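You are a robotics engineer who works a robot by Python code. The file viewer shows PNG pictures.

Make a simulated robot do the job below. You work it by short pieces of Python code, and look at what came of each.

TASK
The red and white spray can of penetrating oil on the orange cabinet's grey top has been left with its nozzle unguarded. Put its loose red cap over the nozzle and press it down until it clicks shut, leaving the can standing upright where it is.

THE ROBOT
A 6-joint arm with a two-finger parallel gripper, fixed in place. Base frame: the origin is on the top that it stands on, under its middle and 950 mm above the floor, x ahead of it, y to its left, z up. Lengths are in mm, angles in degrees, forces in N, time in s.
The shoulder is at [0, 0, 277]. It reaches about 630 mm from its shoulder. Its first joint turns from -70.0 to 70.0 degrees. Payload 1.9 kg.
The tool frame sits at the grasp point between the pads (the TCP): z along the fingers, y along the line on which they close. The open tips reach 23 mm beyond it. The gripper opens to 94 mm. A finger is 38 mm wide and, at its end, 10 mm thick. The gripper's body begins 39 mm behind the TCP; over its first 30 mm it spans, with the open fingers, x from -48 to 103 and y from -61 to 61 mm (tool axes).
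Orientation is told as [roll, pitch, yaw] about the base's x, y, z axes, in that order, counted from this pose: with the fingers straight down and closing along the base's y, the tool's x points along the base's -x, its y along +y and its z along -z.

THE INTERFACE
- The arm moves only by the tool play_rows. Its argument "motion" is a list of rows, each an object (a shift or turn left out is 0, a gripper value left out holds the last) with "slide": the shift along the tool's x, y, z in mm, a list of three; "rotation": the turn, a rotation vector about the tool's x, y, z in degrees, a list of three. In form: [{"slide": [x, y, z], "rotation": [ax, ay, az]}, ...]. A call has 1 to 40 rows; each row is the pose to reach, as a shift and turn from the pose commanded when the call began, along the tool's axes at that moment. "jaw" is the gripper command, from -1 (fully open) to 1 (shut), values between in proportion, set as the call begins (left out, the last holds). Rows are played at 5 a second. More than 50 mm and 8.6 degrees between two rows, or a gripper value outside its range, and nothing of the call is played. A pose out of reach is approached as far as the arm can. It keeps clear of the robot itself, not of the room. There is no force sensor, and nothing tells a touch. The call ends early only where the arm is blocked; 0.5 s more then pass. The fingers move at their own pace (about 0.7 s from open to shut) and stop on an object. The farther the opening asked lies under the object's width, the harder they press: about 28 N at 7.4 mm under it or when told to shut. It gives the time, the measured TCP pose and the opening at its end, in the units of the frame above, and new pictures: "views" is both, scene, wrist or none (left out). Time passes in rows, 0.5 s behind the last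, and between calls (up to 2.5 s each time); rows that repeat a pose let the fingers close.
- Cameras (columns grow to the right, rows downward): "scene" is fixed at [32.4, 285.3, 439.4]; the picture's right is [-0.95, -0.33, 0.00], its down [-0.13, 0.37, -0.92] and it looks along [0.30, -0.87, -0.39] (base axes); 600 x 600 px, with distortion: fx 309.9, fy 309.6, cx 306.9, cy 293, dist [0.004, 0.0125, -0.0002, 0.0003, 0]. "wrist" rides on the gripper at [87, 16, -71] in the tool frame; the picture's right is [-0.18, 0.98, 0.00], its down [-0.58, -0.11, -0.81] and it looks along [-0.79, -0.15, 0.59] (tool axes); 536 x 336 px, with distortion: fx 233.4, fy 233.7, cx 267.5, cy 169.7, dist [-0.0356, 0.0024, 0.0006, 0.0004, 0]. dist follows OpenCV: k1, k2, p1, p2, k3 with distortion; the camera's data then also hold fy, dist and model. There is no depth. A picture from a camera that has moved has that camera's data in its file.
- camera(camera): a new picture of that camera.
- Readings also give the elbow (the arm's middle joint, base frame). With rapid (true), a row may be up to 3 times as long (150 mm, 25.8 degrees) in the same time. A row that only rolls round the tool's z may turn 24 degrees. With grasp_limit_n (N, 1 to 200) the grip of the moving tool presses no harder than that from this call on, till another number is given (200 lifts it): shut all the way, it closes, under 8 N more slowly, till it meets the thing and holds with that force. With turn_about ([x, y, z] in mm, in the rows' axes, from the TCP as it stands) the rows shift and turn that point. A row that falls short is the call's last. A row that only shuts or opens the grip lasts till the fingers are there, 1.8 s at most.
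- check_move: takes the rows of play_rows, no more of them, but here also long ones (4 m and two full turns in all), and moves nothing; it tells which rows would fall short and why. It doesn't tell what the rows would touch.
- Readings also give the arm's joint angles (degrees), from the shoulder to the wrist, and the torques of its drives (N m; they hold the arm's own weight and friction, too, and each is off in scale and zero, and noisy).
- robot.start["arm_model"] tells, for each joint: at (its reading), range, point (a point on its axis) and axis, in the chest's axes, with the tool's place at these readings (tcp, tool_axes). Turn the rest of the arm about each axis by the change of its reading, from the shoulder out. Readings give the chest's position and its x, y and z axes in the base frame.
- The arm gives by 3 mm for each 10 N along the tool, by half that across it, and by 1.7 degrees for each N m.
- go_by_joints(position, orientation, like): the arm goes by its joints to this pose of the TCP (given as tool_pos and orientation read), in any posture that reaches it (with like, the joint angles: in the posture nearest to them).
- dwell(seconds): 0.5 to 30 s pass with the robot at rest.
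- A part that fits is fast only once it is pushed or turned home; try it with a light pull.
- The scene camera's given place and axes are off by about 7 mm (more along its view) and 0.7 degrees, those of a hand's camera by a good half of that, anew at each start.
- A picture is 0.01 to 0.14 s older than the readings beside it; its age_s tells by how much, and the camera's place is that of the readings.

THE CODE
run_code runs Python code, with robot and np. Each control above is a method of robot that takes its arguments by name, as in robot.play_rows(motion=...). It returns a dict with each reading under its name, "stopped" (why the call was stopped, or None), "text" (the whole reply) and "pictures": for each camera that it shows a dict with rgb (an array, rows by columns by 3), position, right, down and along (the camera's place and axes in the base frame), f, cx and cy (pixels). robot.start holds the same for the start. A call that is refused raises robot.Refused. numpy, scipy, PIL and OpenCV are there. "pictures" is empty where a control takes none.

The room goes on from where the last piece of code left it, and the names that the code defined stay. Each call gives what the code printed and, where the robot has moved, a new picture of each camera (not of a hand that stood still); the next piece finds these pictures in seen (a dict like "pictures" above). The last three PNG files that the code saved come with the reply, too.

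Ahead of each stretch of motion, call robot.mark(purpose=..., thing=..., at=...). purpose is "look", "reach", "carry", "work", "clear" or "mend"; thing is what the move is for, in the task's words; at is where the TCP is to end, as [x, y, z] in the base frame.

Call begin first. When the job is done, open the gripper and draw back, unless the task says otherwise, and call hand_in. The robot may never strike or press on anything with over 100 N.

Request:
begin()

```text
The code runs in /workdir/runs/start0.
time_s: 0.0
tool_pos: [178.2, -188.1, 373.6]
orientation: [0.0, 0.0, -0.1]
gripper_width: 94.1
joint angles: [46.6, 7.1, 0.0, 86.8, -32.7, 104.1, -79.2]
joint torques: [0.26, -4.52, -0.16, -2.49, -0.06, 0.03, 0.02]
elbow: [38.7, -41.9, 530.2]
chest position: [0.2, -0.0, 277.1]
chest axes: [[1.0, 0.0002, 0.0], [-0.0002, 1.0, 0.0], [0.0, 0.0, 1.0]]
at 0 s; pictures: scene, wrist
```

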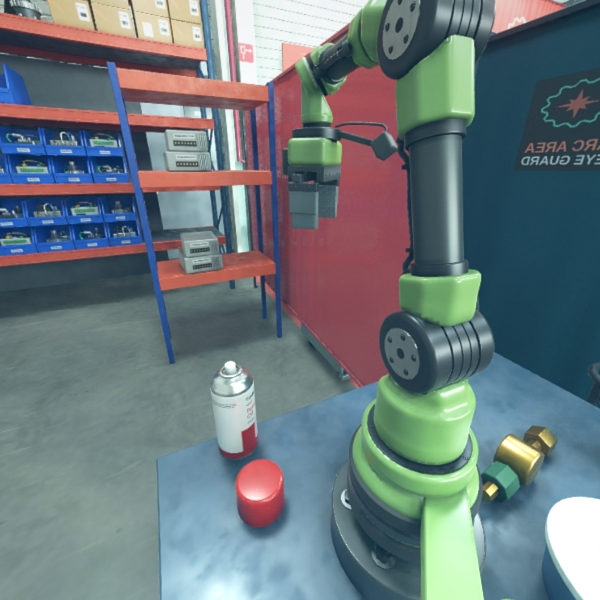

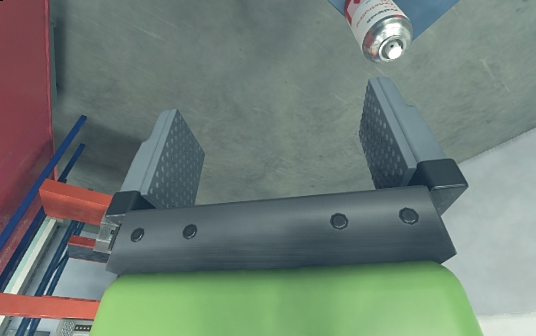

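```python
import numpy as np, cv2, json
from PIL import Image
S=robot.start
print({k:v for k,v in S.items() if k not in('pictures',)})
for n,p in S['pictures'].items():
    print(n,{k:v for k,v in p.items() if k!='rgb'})
sc=S['pictures']['scene']['rgb']; wr=S['pictures']['wrist']['rgb']
Image.fromarray(sc).crop((170,340,350,550)).resize((900,1050),Image.BICUBIC).save('a.png')
Image.fromarray(wr).crop((300,0,480,120)).resize((1080,720),Image.BICUBIC).save('b.png')
Image.fromarray(sc).resize((1200,1200),Image.BICUBIC).save('c.png')
```

```text
{'stopped': None, 'text': 'time_s: 0.0\ntool_pos: [178.2, -188.1, 373.6]\norientation: [0.0, 0.0, -0.1]\ngripper_width: 94.1\njoint angles: [46.6, 7.1, 0.0, 86.8, -32.7, 104.1, -79.2]\njoint torques: [0.26, -4.52, -0.16, -2.49, -0.06, 0.03, 0.02]\nelbow: [38.7, -41.9, 530.2]\nchest position: [0.2, -0.0, 277.1]\nchest axes: [[1.0, 0.0002, 0.0], [-0.0002, 1.0, 0.0], [0.0, 0.0, 1.0]]', 'time_s': 0.0, 'tool_pos': [178.2, -188.1, 373.6], 'orientation': [0.0, 0.0, -0.1], 'gripper_width': 94.1, 'joint angles': [46.6, 7.1, 0.0, 86.8, -32.7, 104.1, -79.2], 'joint torques': [0.26, -4.52, -0.16, -2.49, -0.06, 0.03, 0.02], 'elbow': [38.7, -41.9, 530.2], 'chest position': [0.2, -0.0, 277.1], 'chest axes': [[1.0, 0.0002, 0.0], [-0.0002, 1.0, 0.0], [0.0, 0.0, 1.0]], 'arm_model': {'at': [46.58, 7.07, 0.0, 86.75, -32.67, 104.09, -79.22], 'range': [[-68.0, 68.0], [-84.0, 118.0], [0.0, 0.0], [2.0, 147.0], [-164.0, 164.0], [-164.0, 164.0], [-172.0, 172.0]], 'point': [[0.0, 0.0, -107.0], [0.0, 0.0, 0.0], [6.5, -6.9, 76.7], [38.4, -40.6, 252.7], [83.9, -88.7, 272.6], [178.3, -188.4, 263.5], [178.3, -188.5, 203.5]], 'axis': [[0.0, 0.0, -1.0], [0.7264, 0.6873, 0.0], [0.0, 0.0, 0.0], [0.7264, 0.6873, 0.0], [0.6858, -0.7248, -0.0666], [0.8511, 0.1611, -0.4997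], [0.0006, -0.0008, -1.0]], 'slides': [False, False, False, False, False, False, False], 'tcp': [178.4, -188.6, 96.5], 'tool_axes': [[-1.0, 0.0006, -0.0006], [0.0006, 1.0, -0.0008], [0.0006, -0.0008, -1.0]]}}
scene {'position': array([ 32.4, 285.3, 439.4]), 'right': array([-0.9457, -0.3251,  0.    ]), 'down': array([-0.1276,  0.3713, -0.9197]), 'along': array([ 0.299 , -0.8697, -0.3926]), 'f': 309.9, 'cx': 306.9, 'cy': 293.0, 'fy': 309.6, 'dist': array([ 0.004 ,  0.0125, -0.0002,  0.0003,  0.    ]), 'model': 'radial', 'age_s': 0.032}
wrist {'position': array([  90.1, -170.2,  444.9]), 'right': array([1.836e-01, 9.830e-01, 2.000e-04]), 'down': array([ 0.5824, -0.109 ,  0.8056]), 'along': array([ 0.7918, -0.1477, -0.5926]), 'f': 233.4, 'cx': 267.5, 'cy': 169.7, 'fy': 233.7, 'dist': array([-0.0356,  0.0024,  0.0006,  0.0004,  0.    ]), 'model': 'radial', 'age_s': 0.035}
at 0 s; pictures: a.png, b.png, c.png
```

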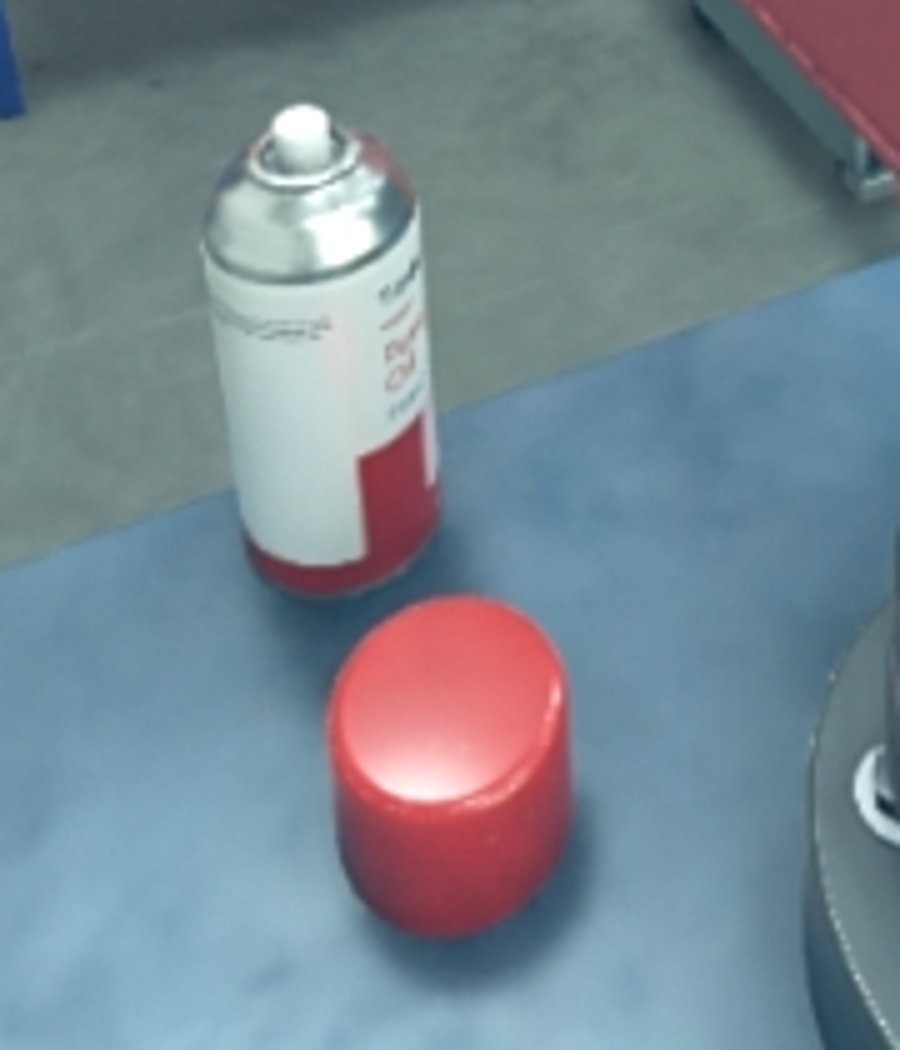

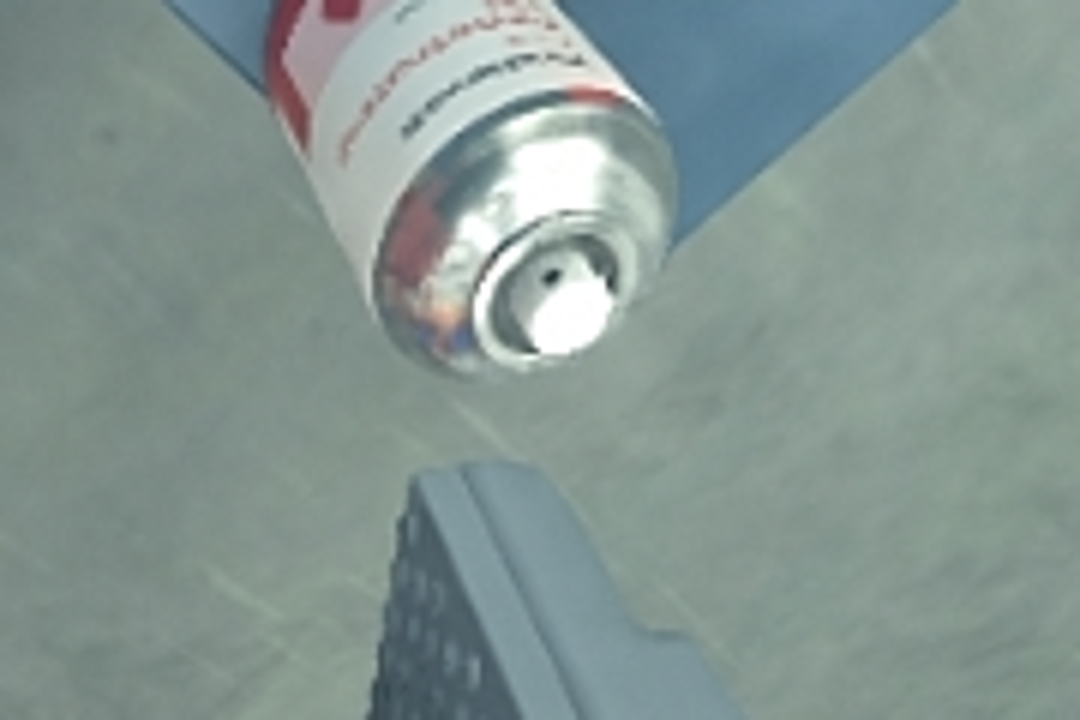

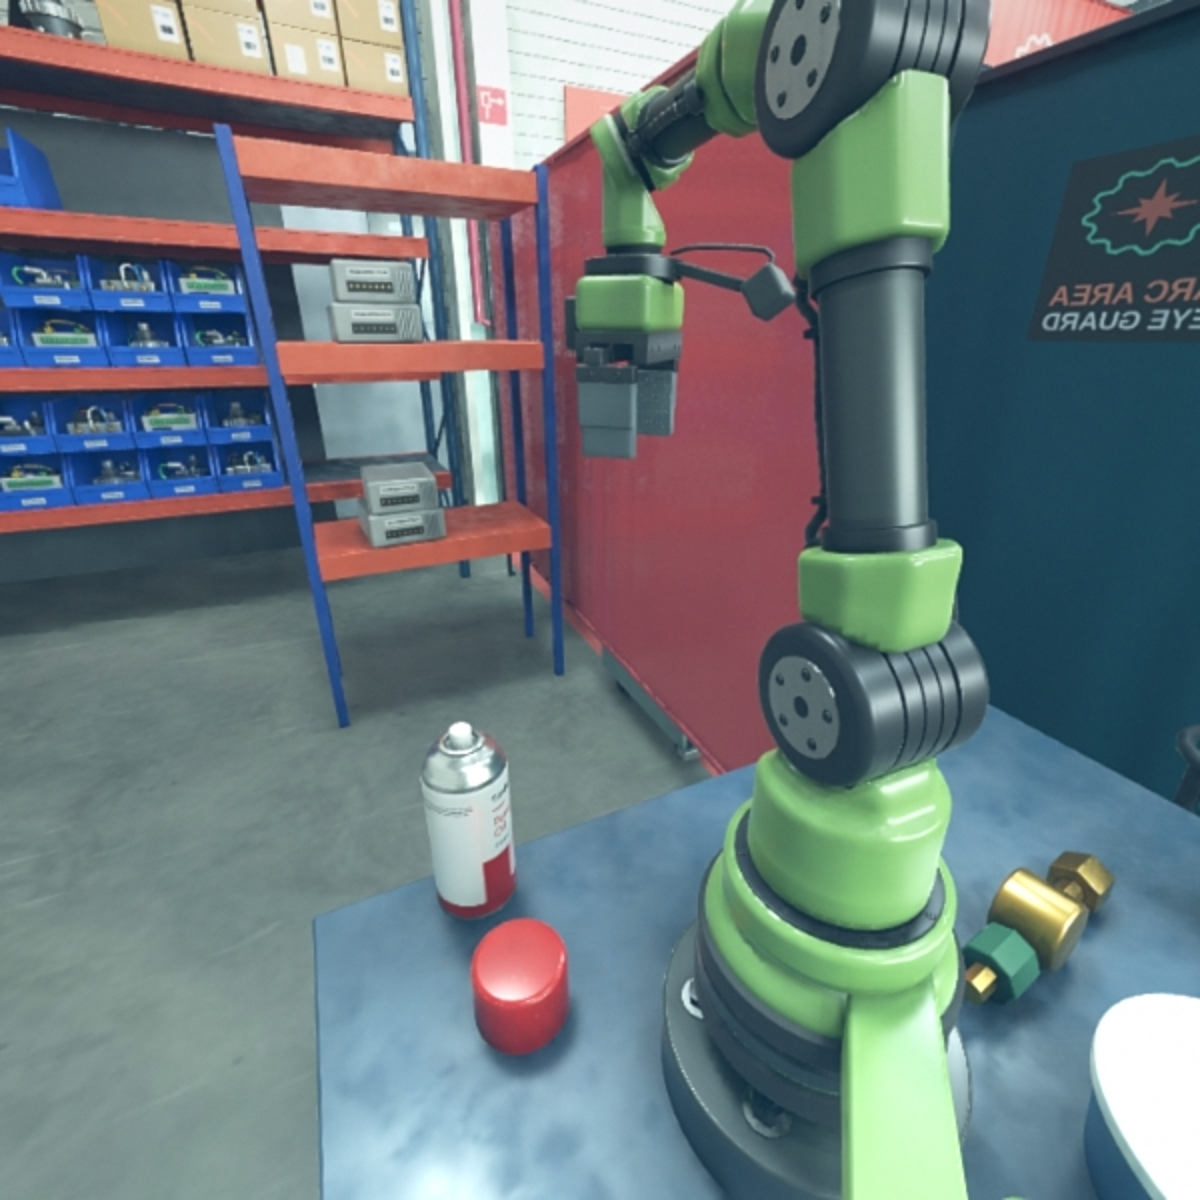

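```python
def K(p): return np.array([[p['f'],0,p['cx']],[0,p.get('fy',p['f']),p['cy']],[0,0,1.]])
def Rm(p): 
    R=np.array([p['right'],p['down'],p['along']],float)
    U,_,Vt=np.linalg.svd(R); return U@Vt
def ray(p,u,v):
    xy=cv2.undistortPoints(np.array([[[u,v]]],float),K(p),np.array(p['dist'],float))[0,0]
    d=Rm(p).T@np.array([xy[0],xy[1],1.]); return d/np.linalg.norm(d)
def onz(p,u,v,z):
    d=ray(p,u,v); o=np.array(p['position']); return o+d*(z-o[2])/d[2]
def proj(p,X):
    X=np.atleast_2d(X).astype(float); Xc=(X-np.array(p['position']))@Rm(p).T
    uv,_=cv2.projectPoints(Xc,np.zeros(3),np.zeros(3),K(p),np.array(p['dist'],float)); return uv[:,0]
def tri(obs):
    A=np.zeros((3,3));b=np.zeros(3)
    for p,u,v in obs:
        d=ray(p,u,v);M=np.eye(3)-np.outer(d,d);A+=M;b+=M@np.array(p['position'])
    X=np.linalg.solve(A,b)
    return X,[proj(p,X)[0]-(u,v) for p,u,v in obs]
s0=S['pictures']['scene'];w0=S['pictures']['wrist']
cv=lambda x,y,x0,y0,k:(x0+(x+.5)/k-.5,y0+(y+.5)/k-.5)
print('nozzle top',tri([(s0,*cv(301,123,170,340,5)),(w0,*cv(568,315,300,0,6))]))
print('can front bottom',onz(s0,*cv(335,597,170,340,5),0))
print('cap front bottom',onz(s0,*cv(445,937,170,340,5),0))
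for z in (40,50,60): print('cap top',z,onz(s0,*cv(450,700,170,340,5),z),onz(s0,*cv(330,720,170,340,5),z),onz(s0,*cv(570,690,170,340,5),z))
print('corner',onz(s0,157.5,459,0), onz(s0,160,599,0), onz(s0,360,386,0))
print(onz(w0,327,0,0),onz(w0,345,16,0),onz(w0,460,0,0),onz(w0,412,41,0))
# finger tips
print(proj(s0,[[178.2,-188.1+47,373.6-23],[178.2,-188.1-47,373.6-23],[0,0,277]]))
```

```text
nozzle top (array([262.9914249 , -40.18298376, 158.50570146]), [array([1.84168153, 1.18539129]), array([0.31252113, 2.73100838])])
can front bottom [253.35799005 -11.49828656   0.        ]
cap front bottom [ 1.74244173e+02  6.61427972e+01 -5.68434189e-14]
cap top 40 [187.17077696  33.02050691  40.        ] [215.06910272  48.46305601  40.        ] [157.42887125  19.81194142  40.        ]
cap top 50 [183.29569491  39.33696893  50.        ] [210.49551477  54.39287433  50.        ] [154.29845384  26.45911364  50.        ]
cap top 60 [179.42061286  45.65343095  60.        ] [205.92192682  60.32269266  60.        ] [151.16803643  33.10628586  60.        ]
corner [372.97185737  28.86373969   0.        ] [242.92323227 162.39997121   0.        ] [  97.30915788 -249.50288928    0.        ]
[242.19003605 -99.5372298    0.        ] [271.85312963 -68.82799297   0.        ] [277.61746149 118.58552183   0.        ] [336.09805431  58.07016808   0.        ]
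[[307.41700587 227.34106282]
 [325.1800405  217.08347578]
 [433.62938211 341.78347934]]
at 0 s; pictures: none, as the robot has not moved
```

```python
from scipy.optimize import least_squares
from scipy.spatial.transform import Rotation as Ro
from scipy.ndimage import map_coordinates
from scipy.spatial import ConvexHull
from skimage import measure if False else None
```

```text
Traceback (most recent call last):
  File "code3", line 5
    from skimage import measure if False else None
                                ^^
SyntaxError: invalid syntax
at 0 s; pictures: none, as the robot has not moved
```

```python
from scipy.optimize import least_squares
from scipy.spatial.transform import Rotation as Ro
from scipy.ndimage import map_coordinates
from scipy.spatial import ConvexHull
def circ(c,r,z,n=90):
    t=np.linspace(0,2*np.pi,n,endpoint=False); return np.c_[c[0]+r*np.cos(t),c[1]+r*np.sin(t),np.full(n,float(z))]
def hull_sd(uv,pts):
    h=ConvexHull(uv); return (pts@h.equations[:,:2].T+h.equations[:,2]).max(1)
def red_contour(img,box,k=4,thr=None):
    x0,y0,x1,y1=box
    c=cv2.resize(img[y0:y1,x0:x1].astype(np.float32),None,fx=k,fy=k,interpolation=cv2.INTER_CUBIC)
    m=(c[...,0]-c[...,1])>(thr if thr is not None else 25)
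    cs,_=cv2.findContours(m.astype(np.uint8),cv2.RETR_EXTERNAL,cv2.CHAIN_APPROX_NONE)
    cc=max(cs,key=cv2.contourArea)[:,0].astype(float)
    return np.c_[x0+(cc[:,0]+.5)/k-.5,y0+(cc[:,1]+.5)/k-.5]
pts=red_contour(sc,(228,458,292,535))
def capmodel(x,y,r,h,z0=0,f=4):
    return np.vstack([circ((x,y),r,z0),circ((x,y),r,z0+h-f),circ((x,y),r-f*.3,z0+h-f*.3),circ((x,y),r-f,z0+h)])
r=least_squares(lambda q:hull_sd(proj(s0,capmodel(*q)),pts),[183,40,30,50],loss='soft_l1',f_scale=.5)
print(r.x,np.std(r.fun))
def show(p,box,k,curves,name,dots=()):
    x0,y0,x1,y1=box
    im=cv2.resize(np.ascontiguousarray(p['rgb'][y0:y1,x0:x1]),None,fx=k,fy=k,interpolation=cv2.INTER_CUBIC)
    for c in curves:
        uv=proj(p,c)
        for u,v in uv: cv2.circle(im,(int(round((u-x0+.5)*k-.5)),int(round((v-y0+.5)*k-.5))),1,(255,255,0),-1)
    for u,v in dots: cv2.circle(im,(int(round((u-x0+.5)*k-.5)),int(round((v-y0+.5)*k-.5))),1,(0,255,0),-1)
    Image.fromarray(im).save(name)
c=(265,-39)
show(s0,(190,350,300,540),6,[capmodel(*r.x),circ(c,30,0),circ(c,30,122),circ(c,14,144),circ(c,7,158)],'a.png')
show(w0,(330,0,440,80),9,[circ(c,30,0),circ(c,30,122),circ(c,14,144),circ(c,7,158)],'b.png')

R0=np.diag([-1.,1,-1])
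def Rtool(rpy): return Ro.from_euler('xyz',rpy,degrees=True).as_matrix()@R0
cmd={'p':np.array(S['tool_pos'],float),'R':Rtool(S['orientation'])}
def rows(poses):
    out=[]
    for p,rpy in poses:
        out.append({'slide':(cmd['R'].T@(np.array(p,float)-cmd['p'])).round(3).tolist(),'rotation':Ro.from_matrix(cmd['R'].T@Rtool(rpy)).as_rotvec(degrees=True).round(3).tolist()})
    return out
for yaw in (-44,-60):
  print(robot.check_move(motion=rows([((205,-70,320),(0,0,-20)),((195,25,250),(0,0,yaw)),((183,40,160),(0,0,yaw)),((183,40,110),(0,0,yaw)),((183,40,70),(0,0,yaw)),((183,40,30),(0,0,yaw))]))['text'])
```

```text
[185.80734647  35.96001595  31.4694947   48.46623294] 0.5722143192622117
every row is in reach
every row is in reach
at 0 s; pictures: scene, wrist, a.png, b.png
```

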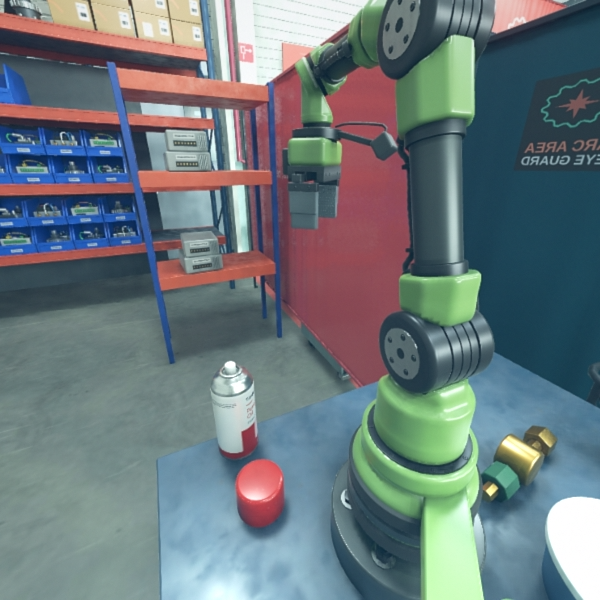

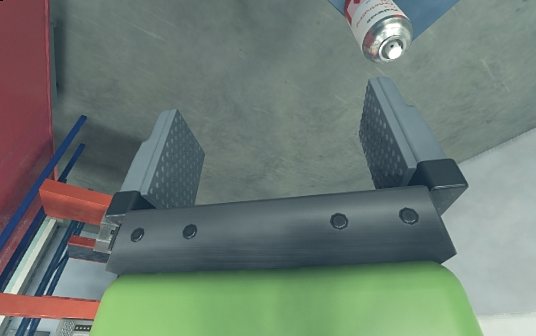

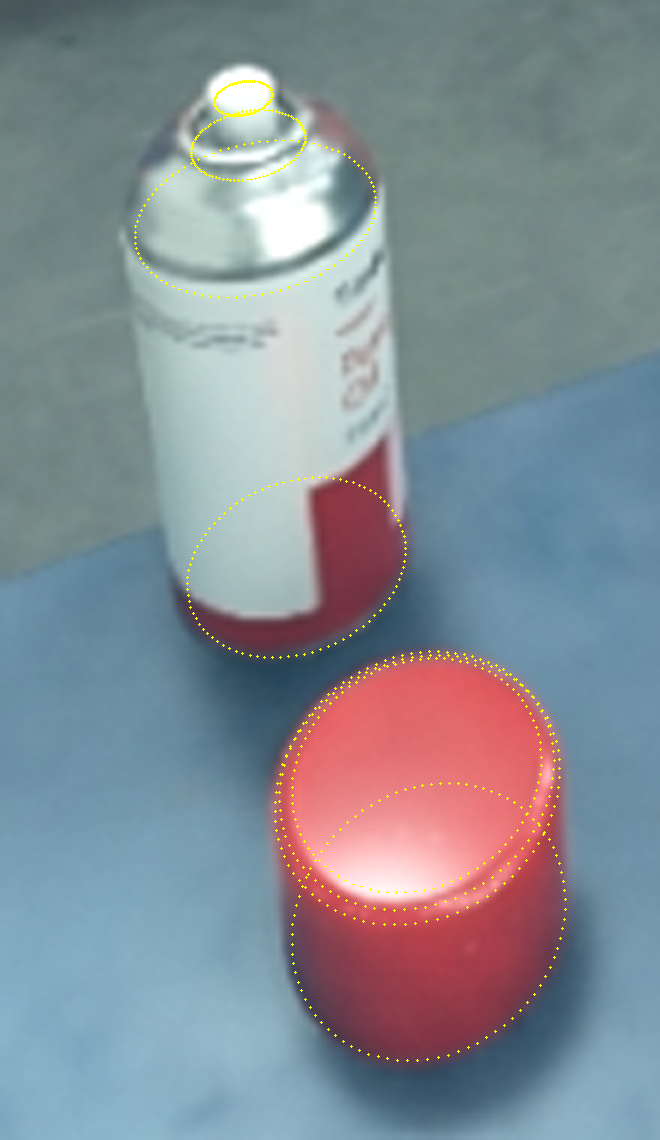

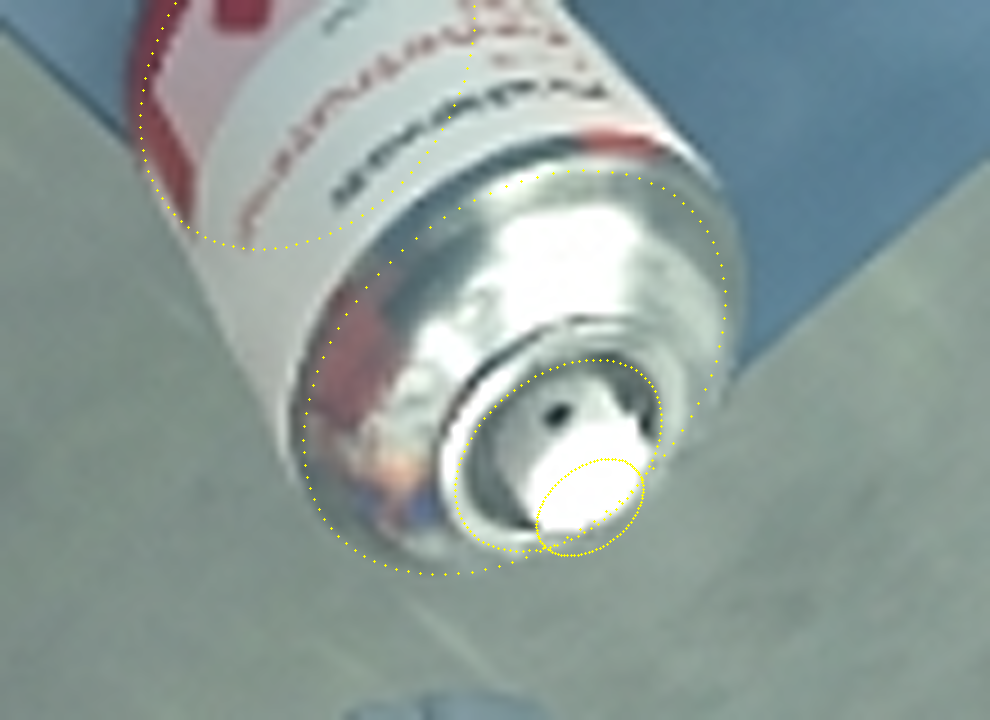

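```python
from scipy.interpolate import CubicSpline
state={'p':np.array(S['tool_pos'],float),'rpy':np.array(S['orientation'],float)}
log=[]
def path(wps,n):
    P=np.array([np.r_[state['p'],state['rpy']]]+[np.r_[p,r] for p,r in wps],float)
    d=np.r_[0,np.cumsum(np.linalg.norm(np.diff(P,axis=0)*[1,1,1,3,3,3],axis=1))];d/=d[-1]
    t=np.arange(1,n+1)/n; s=0.5*t+0.5*(3*t**2-2*t**3)
    Q=CubicSpline(d,P,bc_type='natural')(s) if len(P)>2 else P[0]+np.outer(s,P[1]-P[0])
    return [(q[:3],q[3:]) for q in Q]
def play(poses,**kw):
    r=robot.play_rows(motion=rows(poses),**kw)
    state['p']=np.array(poses[-1][0],float);state['rpy']=np.array(poses[-1][1],float)
    cmd['p']=state['p'].copy();cmd['R']=Rtool(state['rpy'])
    log.append(r);print(r['text']);print('stopped',r['stopped'],'cmd',state)
    return r
robot.mark(purpose='reach',thing='red cap',at=[186,36,34])
rA=play(path([((192,-25,265),(0,0,-27))],8),views='both')
wA=rA['pictures']['wrist'];sA=rA['pictures']['scene']
Image.fromarray(wA['rgb']).resize((1608,1008),Image.BICUBIC).save('a.png')
```

```text
time_s: 2.1
tool_pos: [191.3, -25.4, 265.3]
orientation: [-0.1, 0.1, -27.0]
gripper_width: 94.1
joint angles: [7.5, -1.4, 0.0, 128.7, -16.7, 61.7, 2.9]
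joint torques: [0.02, -3.06, -0.01, -1.87, 0.09, -0.07, 0.02]
elbow: [18.3, -3.2, 533.9]
joints allow a turn about the tool's z of: [170.0, -170.0]
chest position: [0.2, -0.0, 277.1]
chest axes: [[1.0, 0.0, 0.0], [0.0, 1.0, 0.0], [0.0, 0.0, 1.0]]
stopped None cmd {'p': array([192., -25., 265.]), 'rpy': array([  0.,   0., -27.])}
at 2 s; pictures: scene, wrist, a.png
```

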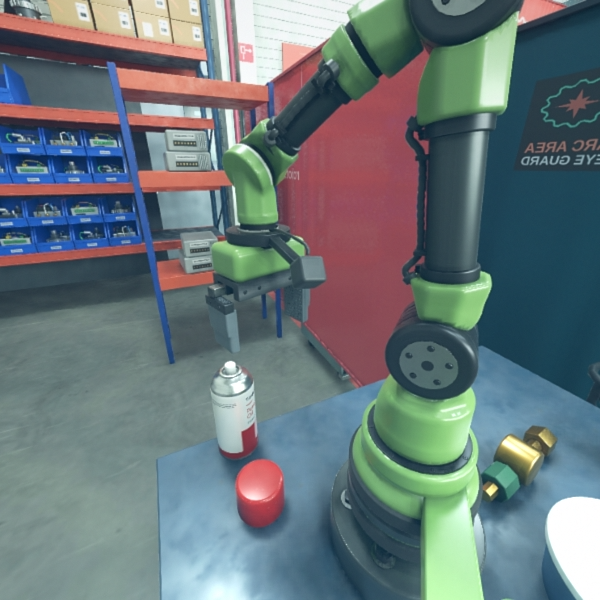

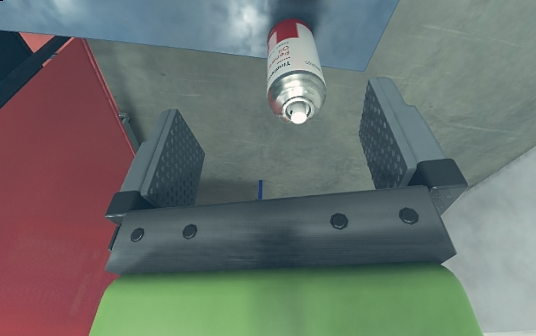

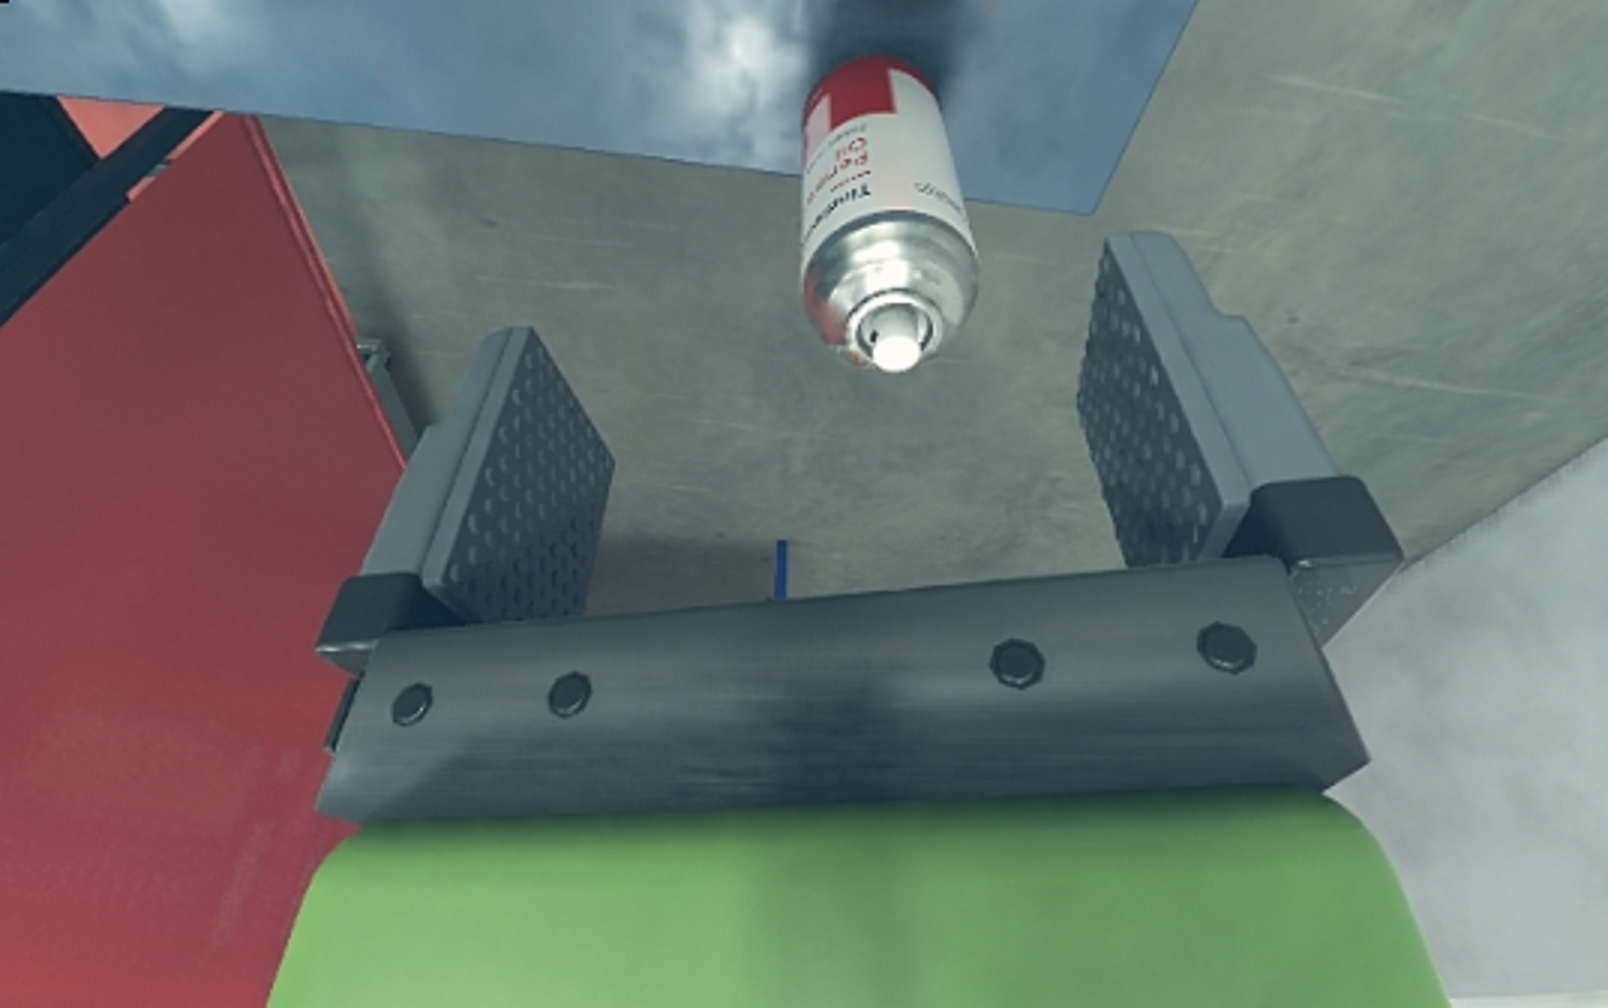

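```python
rB=play(path([((188,22,190),(0,0,-39)),((186,36,115),(0,0,-44))],7),views='both')
wB=rB['pictures']['wrist'];sB=rB['pictures']['scene']
Image.fromarray(wB['rgb']).resize((1608,1008),Image.BICUBIC).save('a.png')
```

```text
time_s: 4.1
tool_pos: [186.7, 34.4, 116.8]
orientation: [-0.2, -0.2, -43.8]
gripper_width: 94.1
joint angles: [-10.6, 31.4, 0.0, 145.7, -5.3, 3.4, 57.9]
joint torques: [-0.07, -4.11, 0.01, 0.14, -0.04, -0.07, 0.05]
elbow: [152.7, 30.6, 485.8]
joints allow a turn about the tool's z of: [130.0, -240.0]
chest position: [0.2, -0.0, 277.1]
chest axes: [[1.0, 0.0, 0.0], [0.0, 1.0, 0.0], [0.0, 0.0, 1.0]]
stopped None cmd {'p': array([186.,  36., 115.]), 'rpy': array([  0.,   0., -44.])}
at 4 s; pictures: scene, wrist, a.png
```

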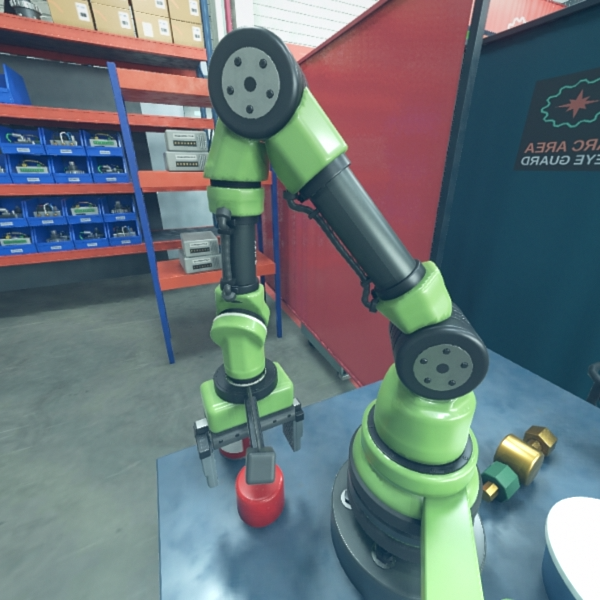

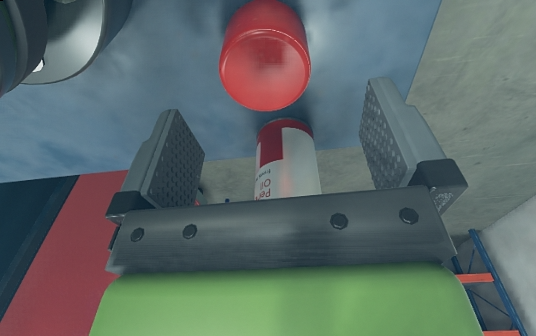

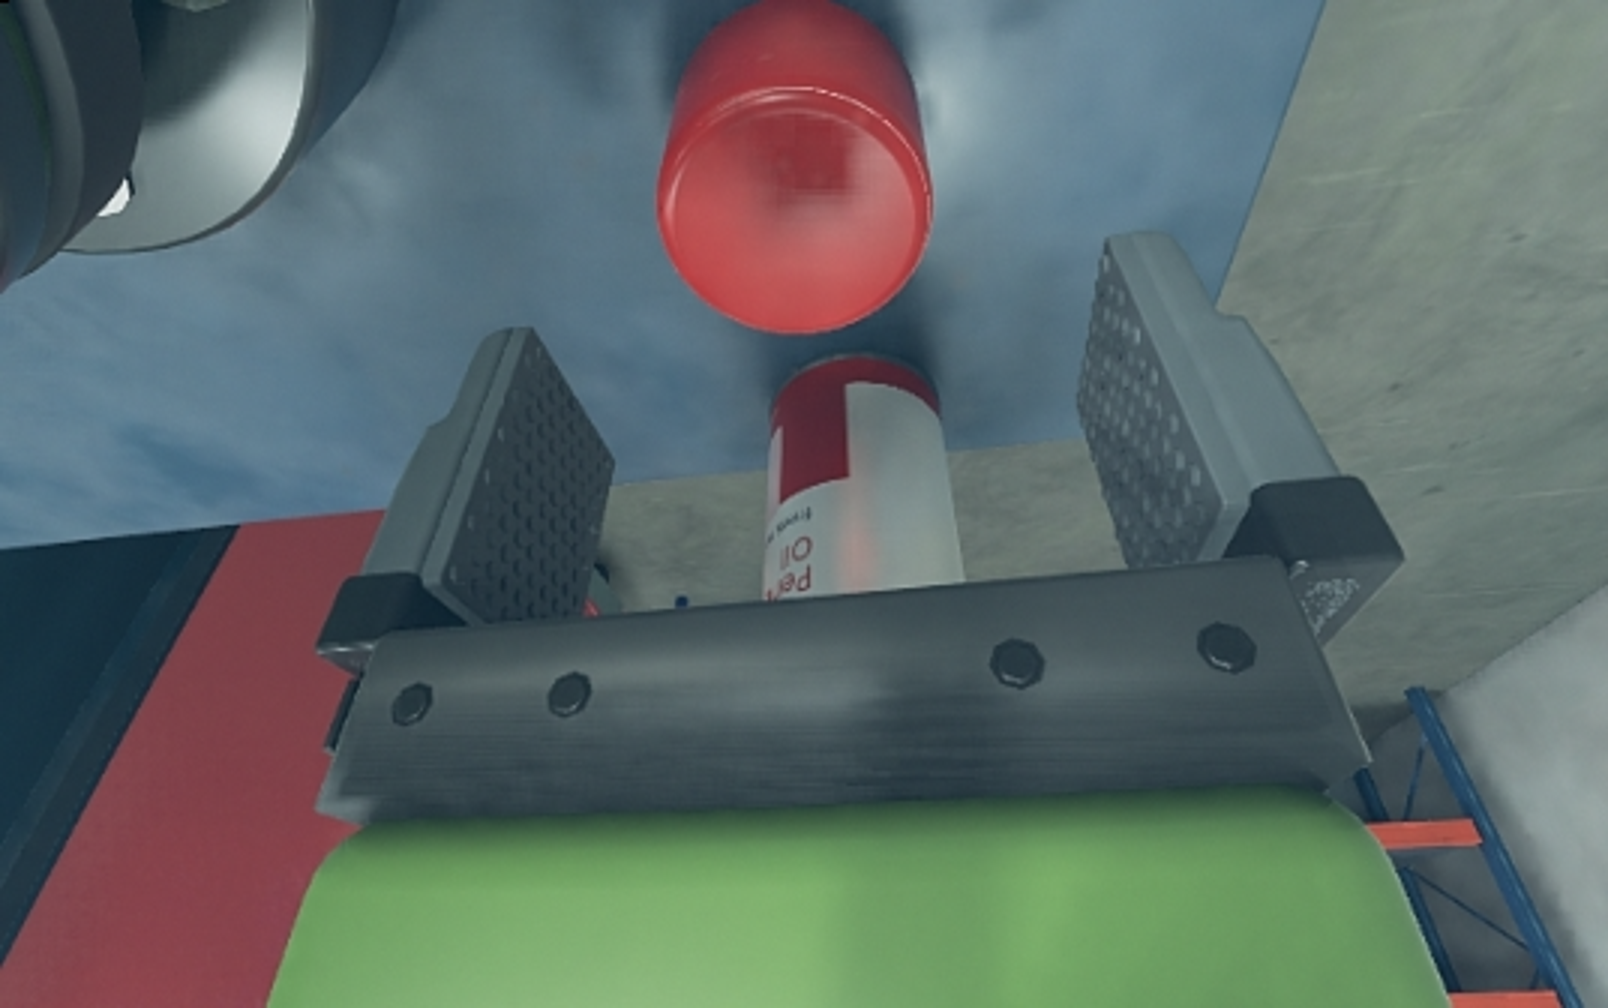

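```python
rB2=robot.camera(camera='wrist');print(rB2['text']);wB2=rB2['pictures']['wrist']
print({k:v for k,v in wB2.items() if k!='rgb'});print({k:v for k,v in wB.items() if k!='rgb'})
for rr,w in ((S,w0),(rA,wA),(rB,wB)):
    R=Rtool(rr['orientation']);print(R.T@(w['position']-np.array(rr['tool_pos'])),(R.T@Rm(w).T).T.round(4).tolist())
ptsB=red_contour(wB2['rgb'],(205,0,325,114),thr=30);ptsB=ptsB[ptsB[:,1]>1]
r=least_squares(lambda q:hull_sd(proj(wB2,capmodel(*q)),ptsB),[183,40,30,50],loss='soft_l1',f_scale=.5);print(r.x,np.std(r.fun))
c=(265,-39)
show(wB2,(200,0,340,205),6,[capmodel(*r.x),circ(c,33,0)],'a.png')
show(wA,(250,5,345,135),9,[circ(c,33,0),circ(c,33,122),circ(c,14,144),circ(c,7,158)],'b.png')
Image.fromarray(sB['rgb']).crop((170,330,350,550)).resize((900,1100),Image.BICUBIC).save('c.png')
```

```text
taken
{'position': array([134.8, 106.8, 186.5]), 'right': array([ 8.131e-01,  5.821e-01, -6.000e-04]), 'down': array([ 0.3428, -0.478 ,  0.8087]), 'along': array([ 0.4704, -0.6578, -0.5882]), 'f': 233.4, 'cx': 267.5, 'cy': 169.7, 'fy': 233.7, 'dist': array([-0.0356,  0.0024,  0.0006,  0.0004,  0.    ]), 'model': 'radial', 'age_s': 0.027}
{'position': array([134.8, 106.8, 186.5]), 'right': array([ 8.131e-01,  5.821e-01, -6.000e-04]), 'down': array([ 0.3428, -0.478 ,  0.8087]), 'along': array([ 0.4704, -0.6578, -0.5882]), 'f': 233.4, 'cx': 267.5, 'cy': 169.7, 'fy': 233.7, 'dist': array([-0.0356,  0.0024,  0.0006,  0.0004,  0.    ]), 'model': 'radial', 'age_s': 0.027}
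[ 88.13110719  17.74620931 -71.3       ] [[-0.1819, 0.9833, -0.0002], [-0.5826, -0.108, -0.8055], [-0.7921, -0.1464, 0.5926]]
[ 87.59325328  16.70041824 -69.97648184] [[-0.1843, 0.9829, 0.0015], [-0.5798, -0.1075, -0.8076], [-0.7936, -0.1497, 0.5897]]
[ 87.32668971  16.08874635 -70.06184057] [[-0.184, 0.9829, -0.0022], [-0.5811, -0.1106, -0.8063], [-0.7928, -0.1471, 0.5915]]
[184.77389407  33.07179801  30.9036785   45.50577328] 0.3791108799085385
at 4 s; pictures: a.png, b.png, c.png
```

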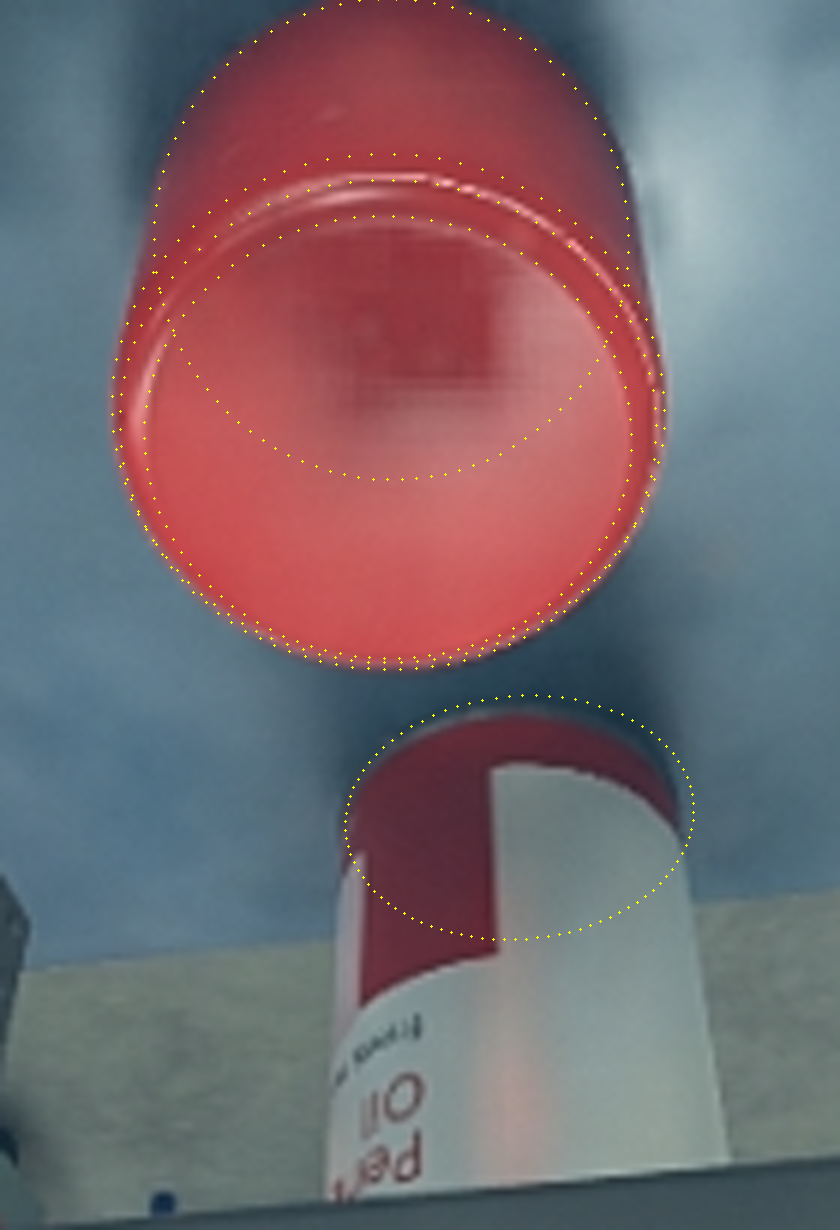

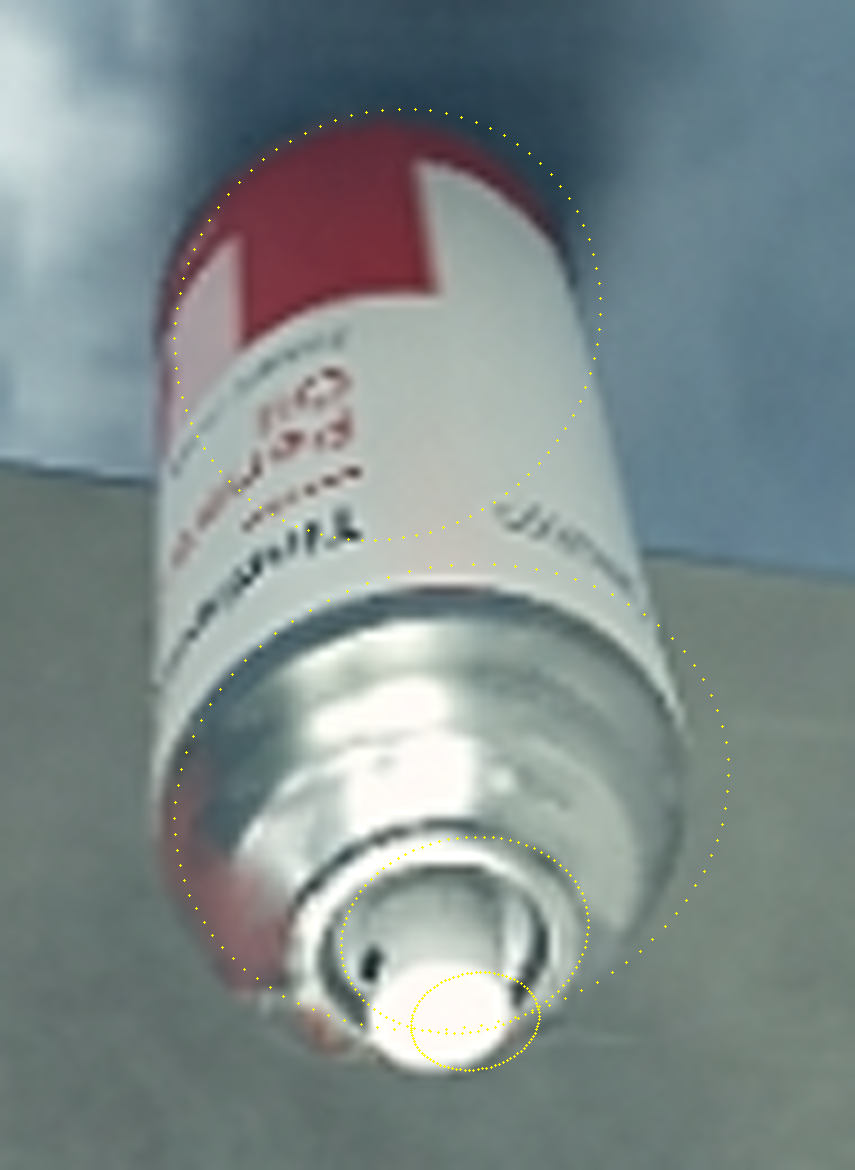

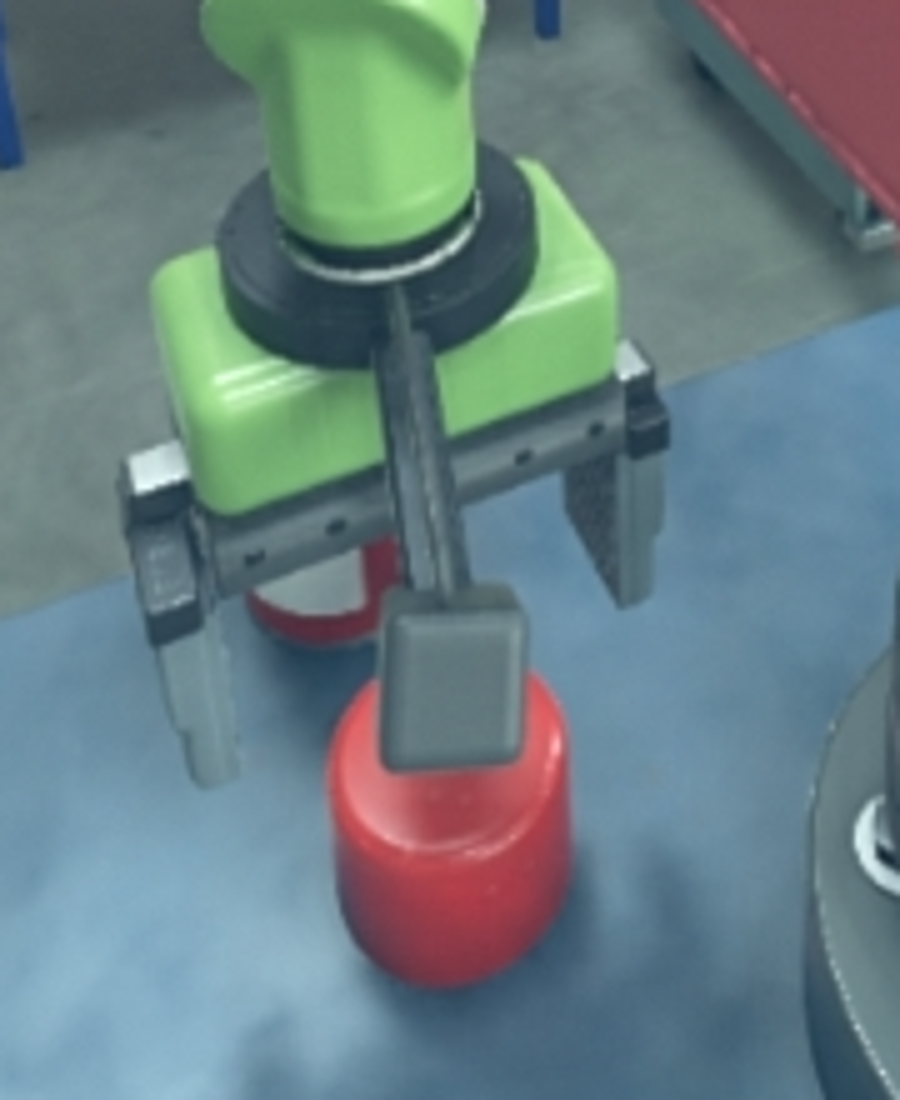

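```python
Rn=np.array([[-0.1836,0.9830,0],[-0.5815,-0.1086,-0.8063],[-0.7926,-0.1480,0.5915]])
wt=dict(wB2);wt.update(position=np.array([87.3,16.3,-70.7]),right=Rn[0],down=Rn[1],along=Rn[2])
avg=np.mean([w0['rgb'],wA['rgb'],wB['rgb'],wB2['rgb']],0)
wt['rgb']=np.clip((avg/255)**.7*300,0,255).astype(np.uint8)
def seg(a,b,n=25): return np.linspace(a,b,n)
cur=[]
for s in (1,-1):
    y=47.05*s
    cur+=[seg((19,y,23),(-19,y,23)),seg((19,y,23),(19,y,-23)),seg((-19,y,23),(-19,y,-23)),seg((19,y,23),(19,y+10*s,23),8)]
show(wt,(100,95,220,250),7,cur,'a.png');show(wt,(325,65,475,235),7,cur,'b.png')
```

```text
at 4 s; pictures: a.png, b.png
```

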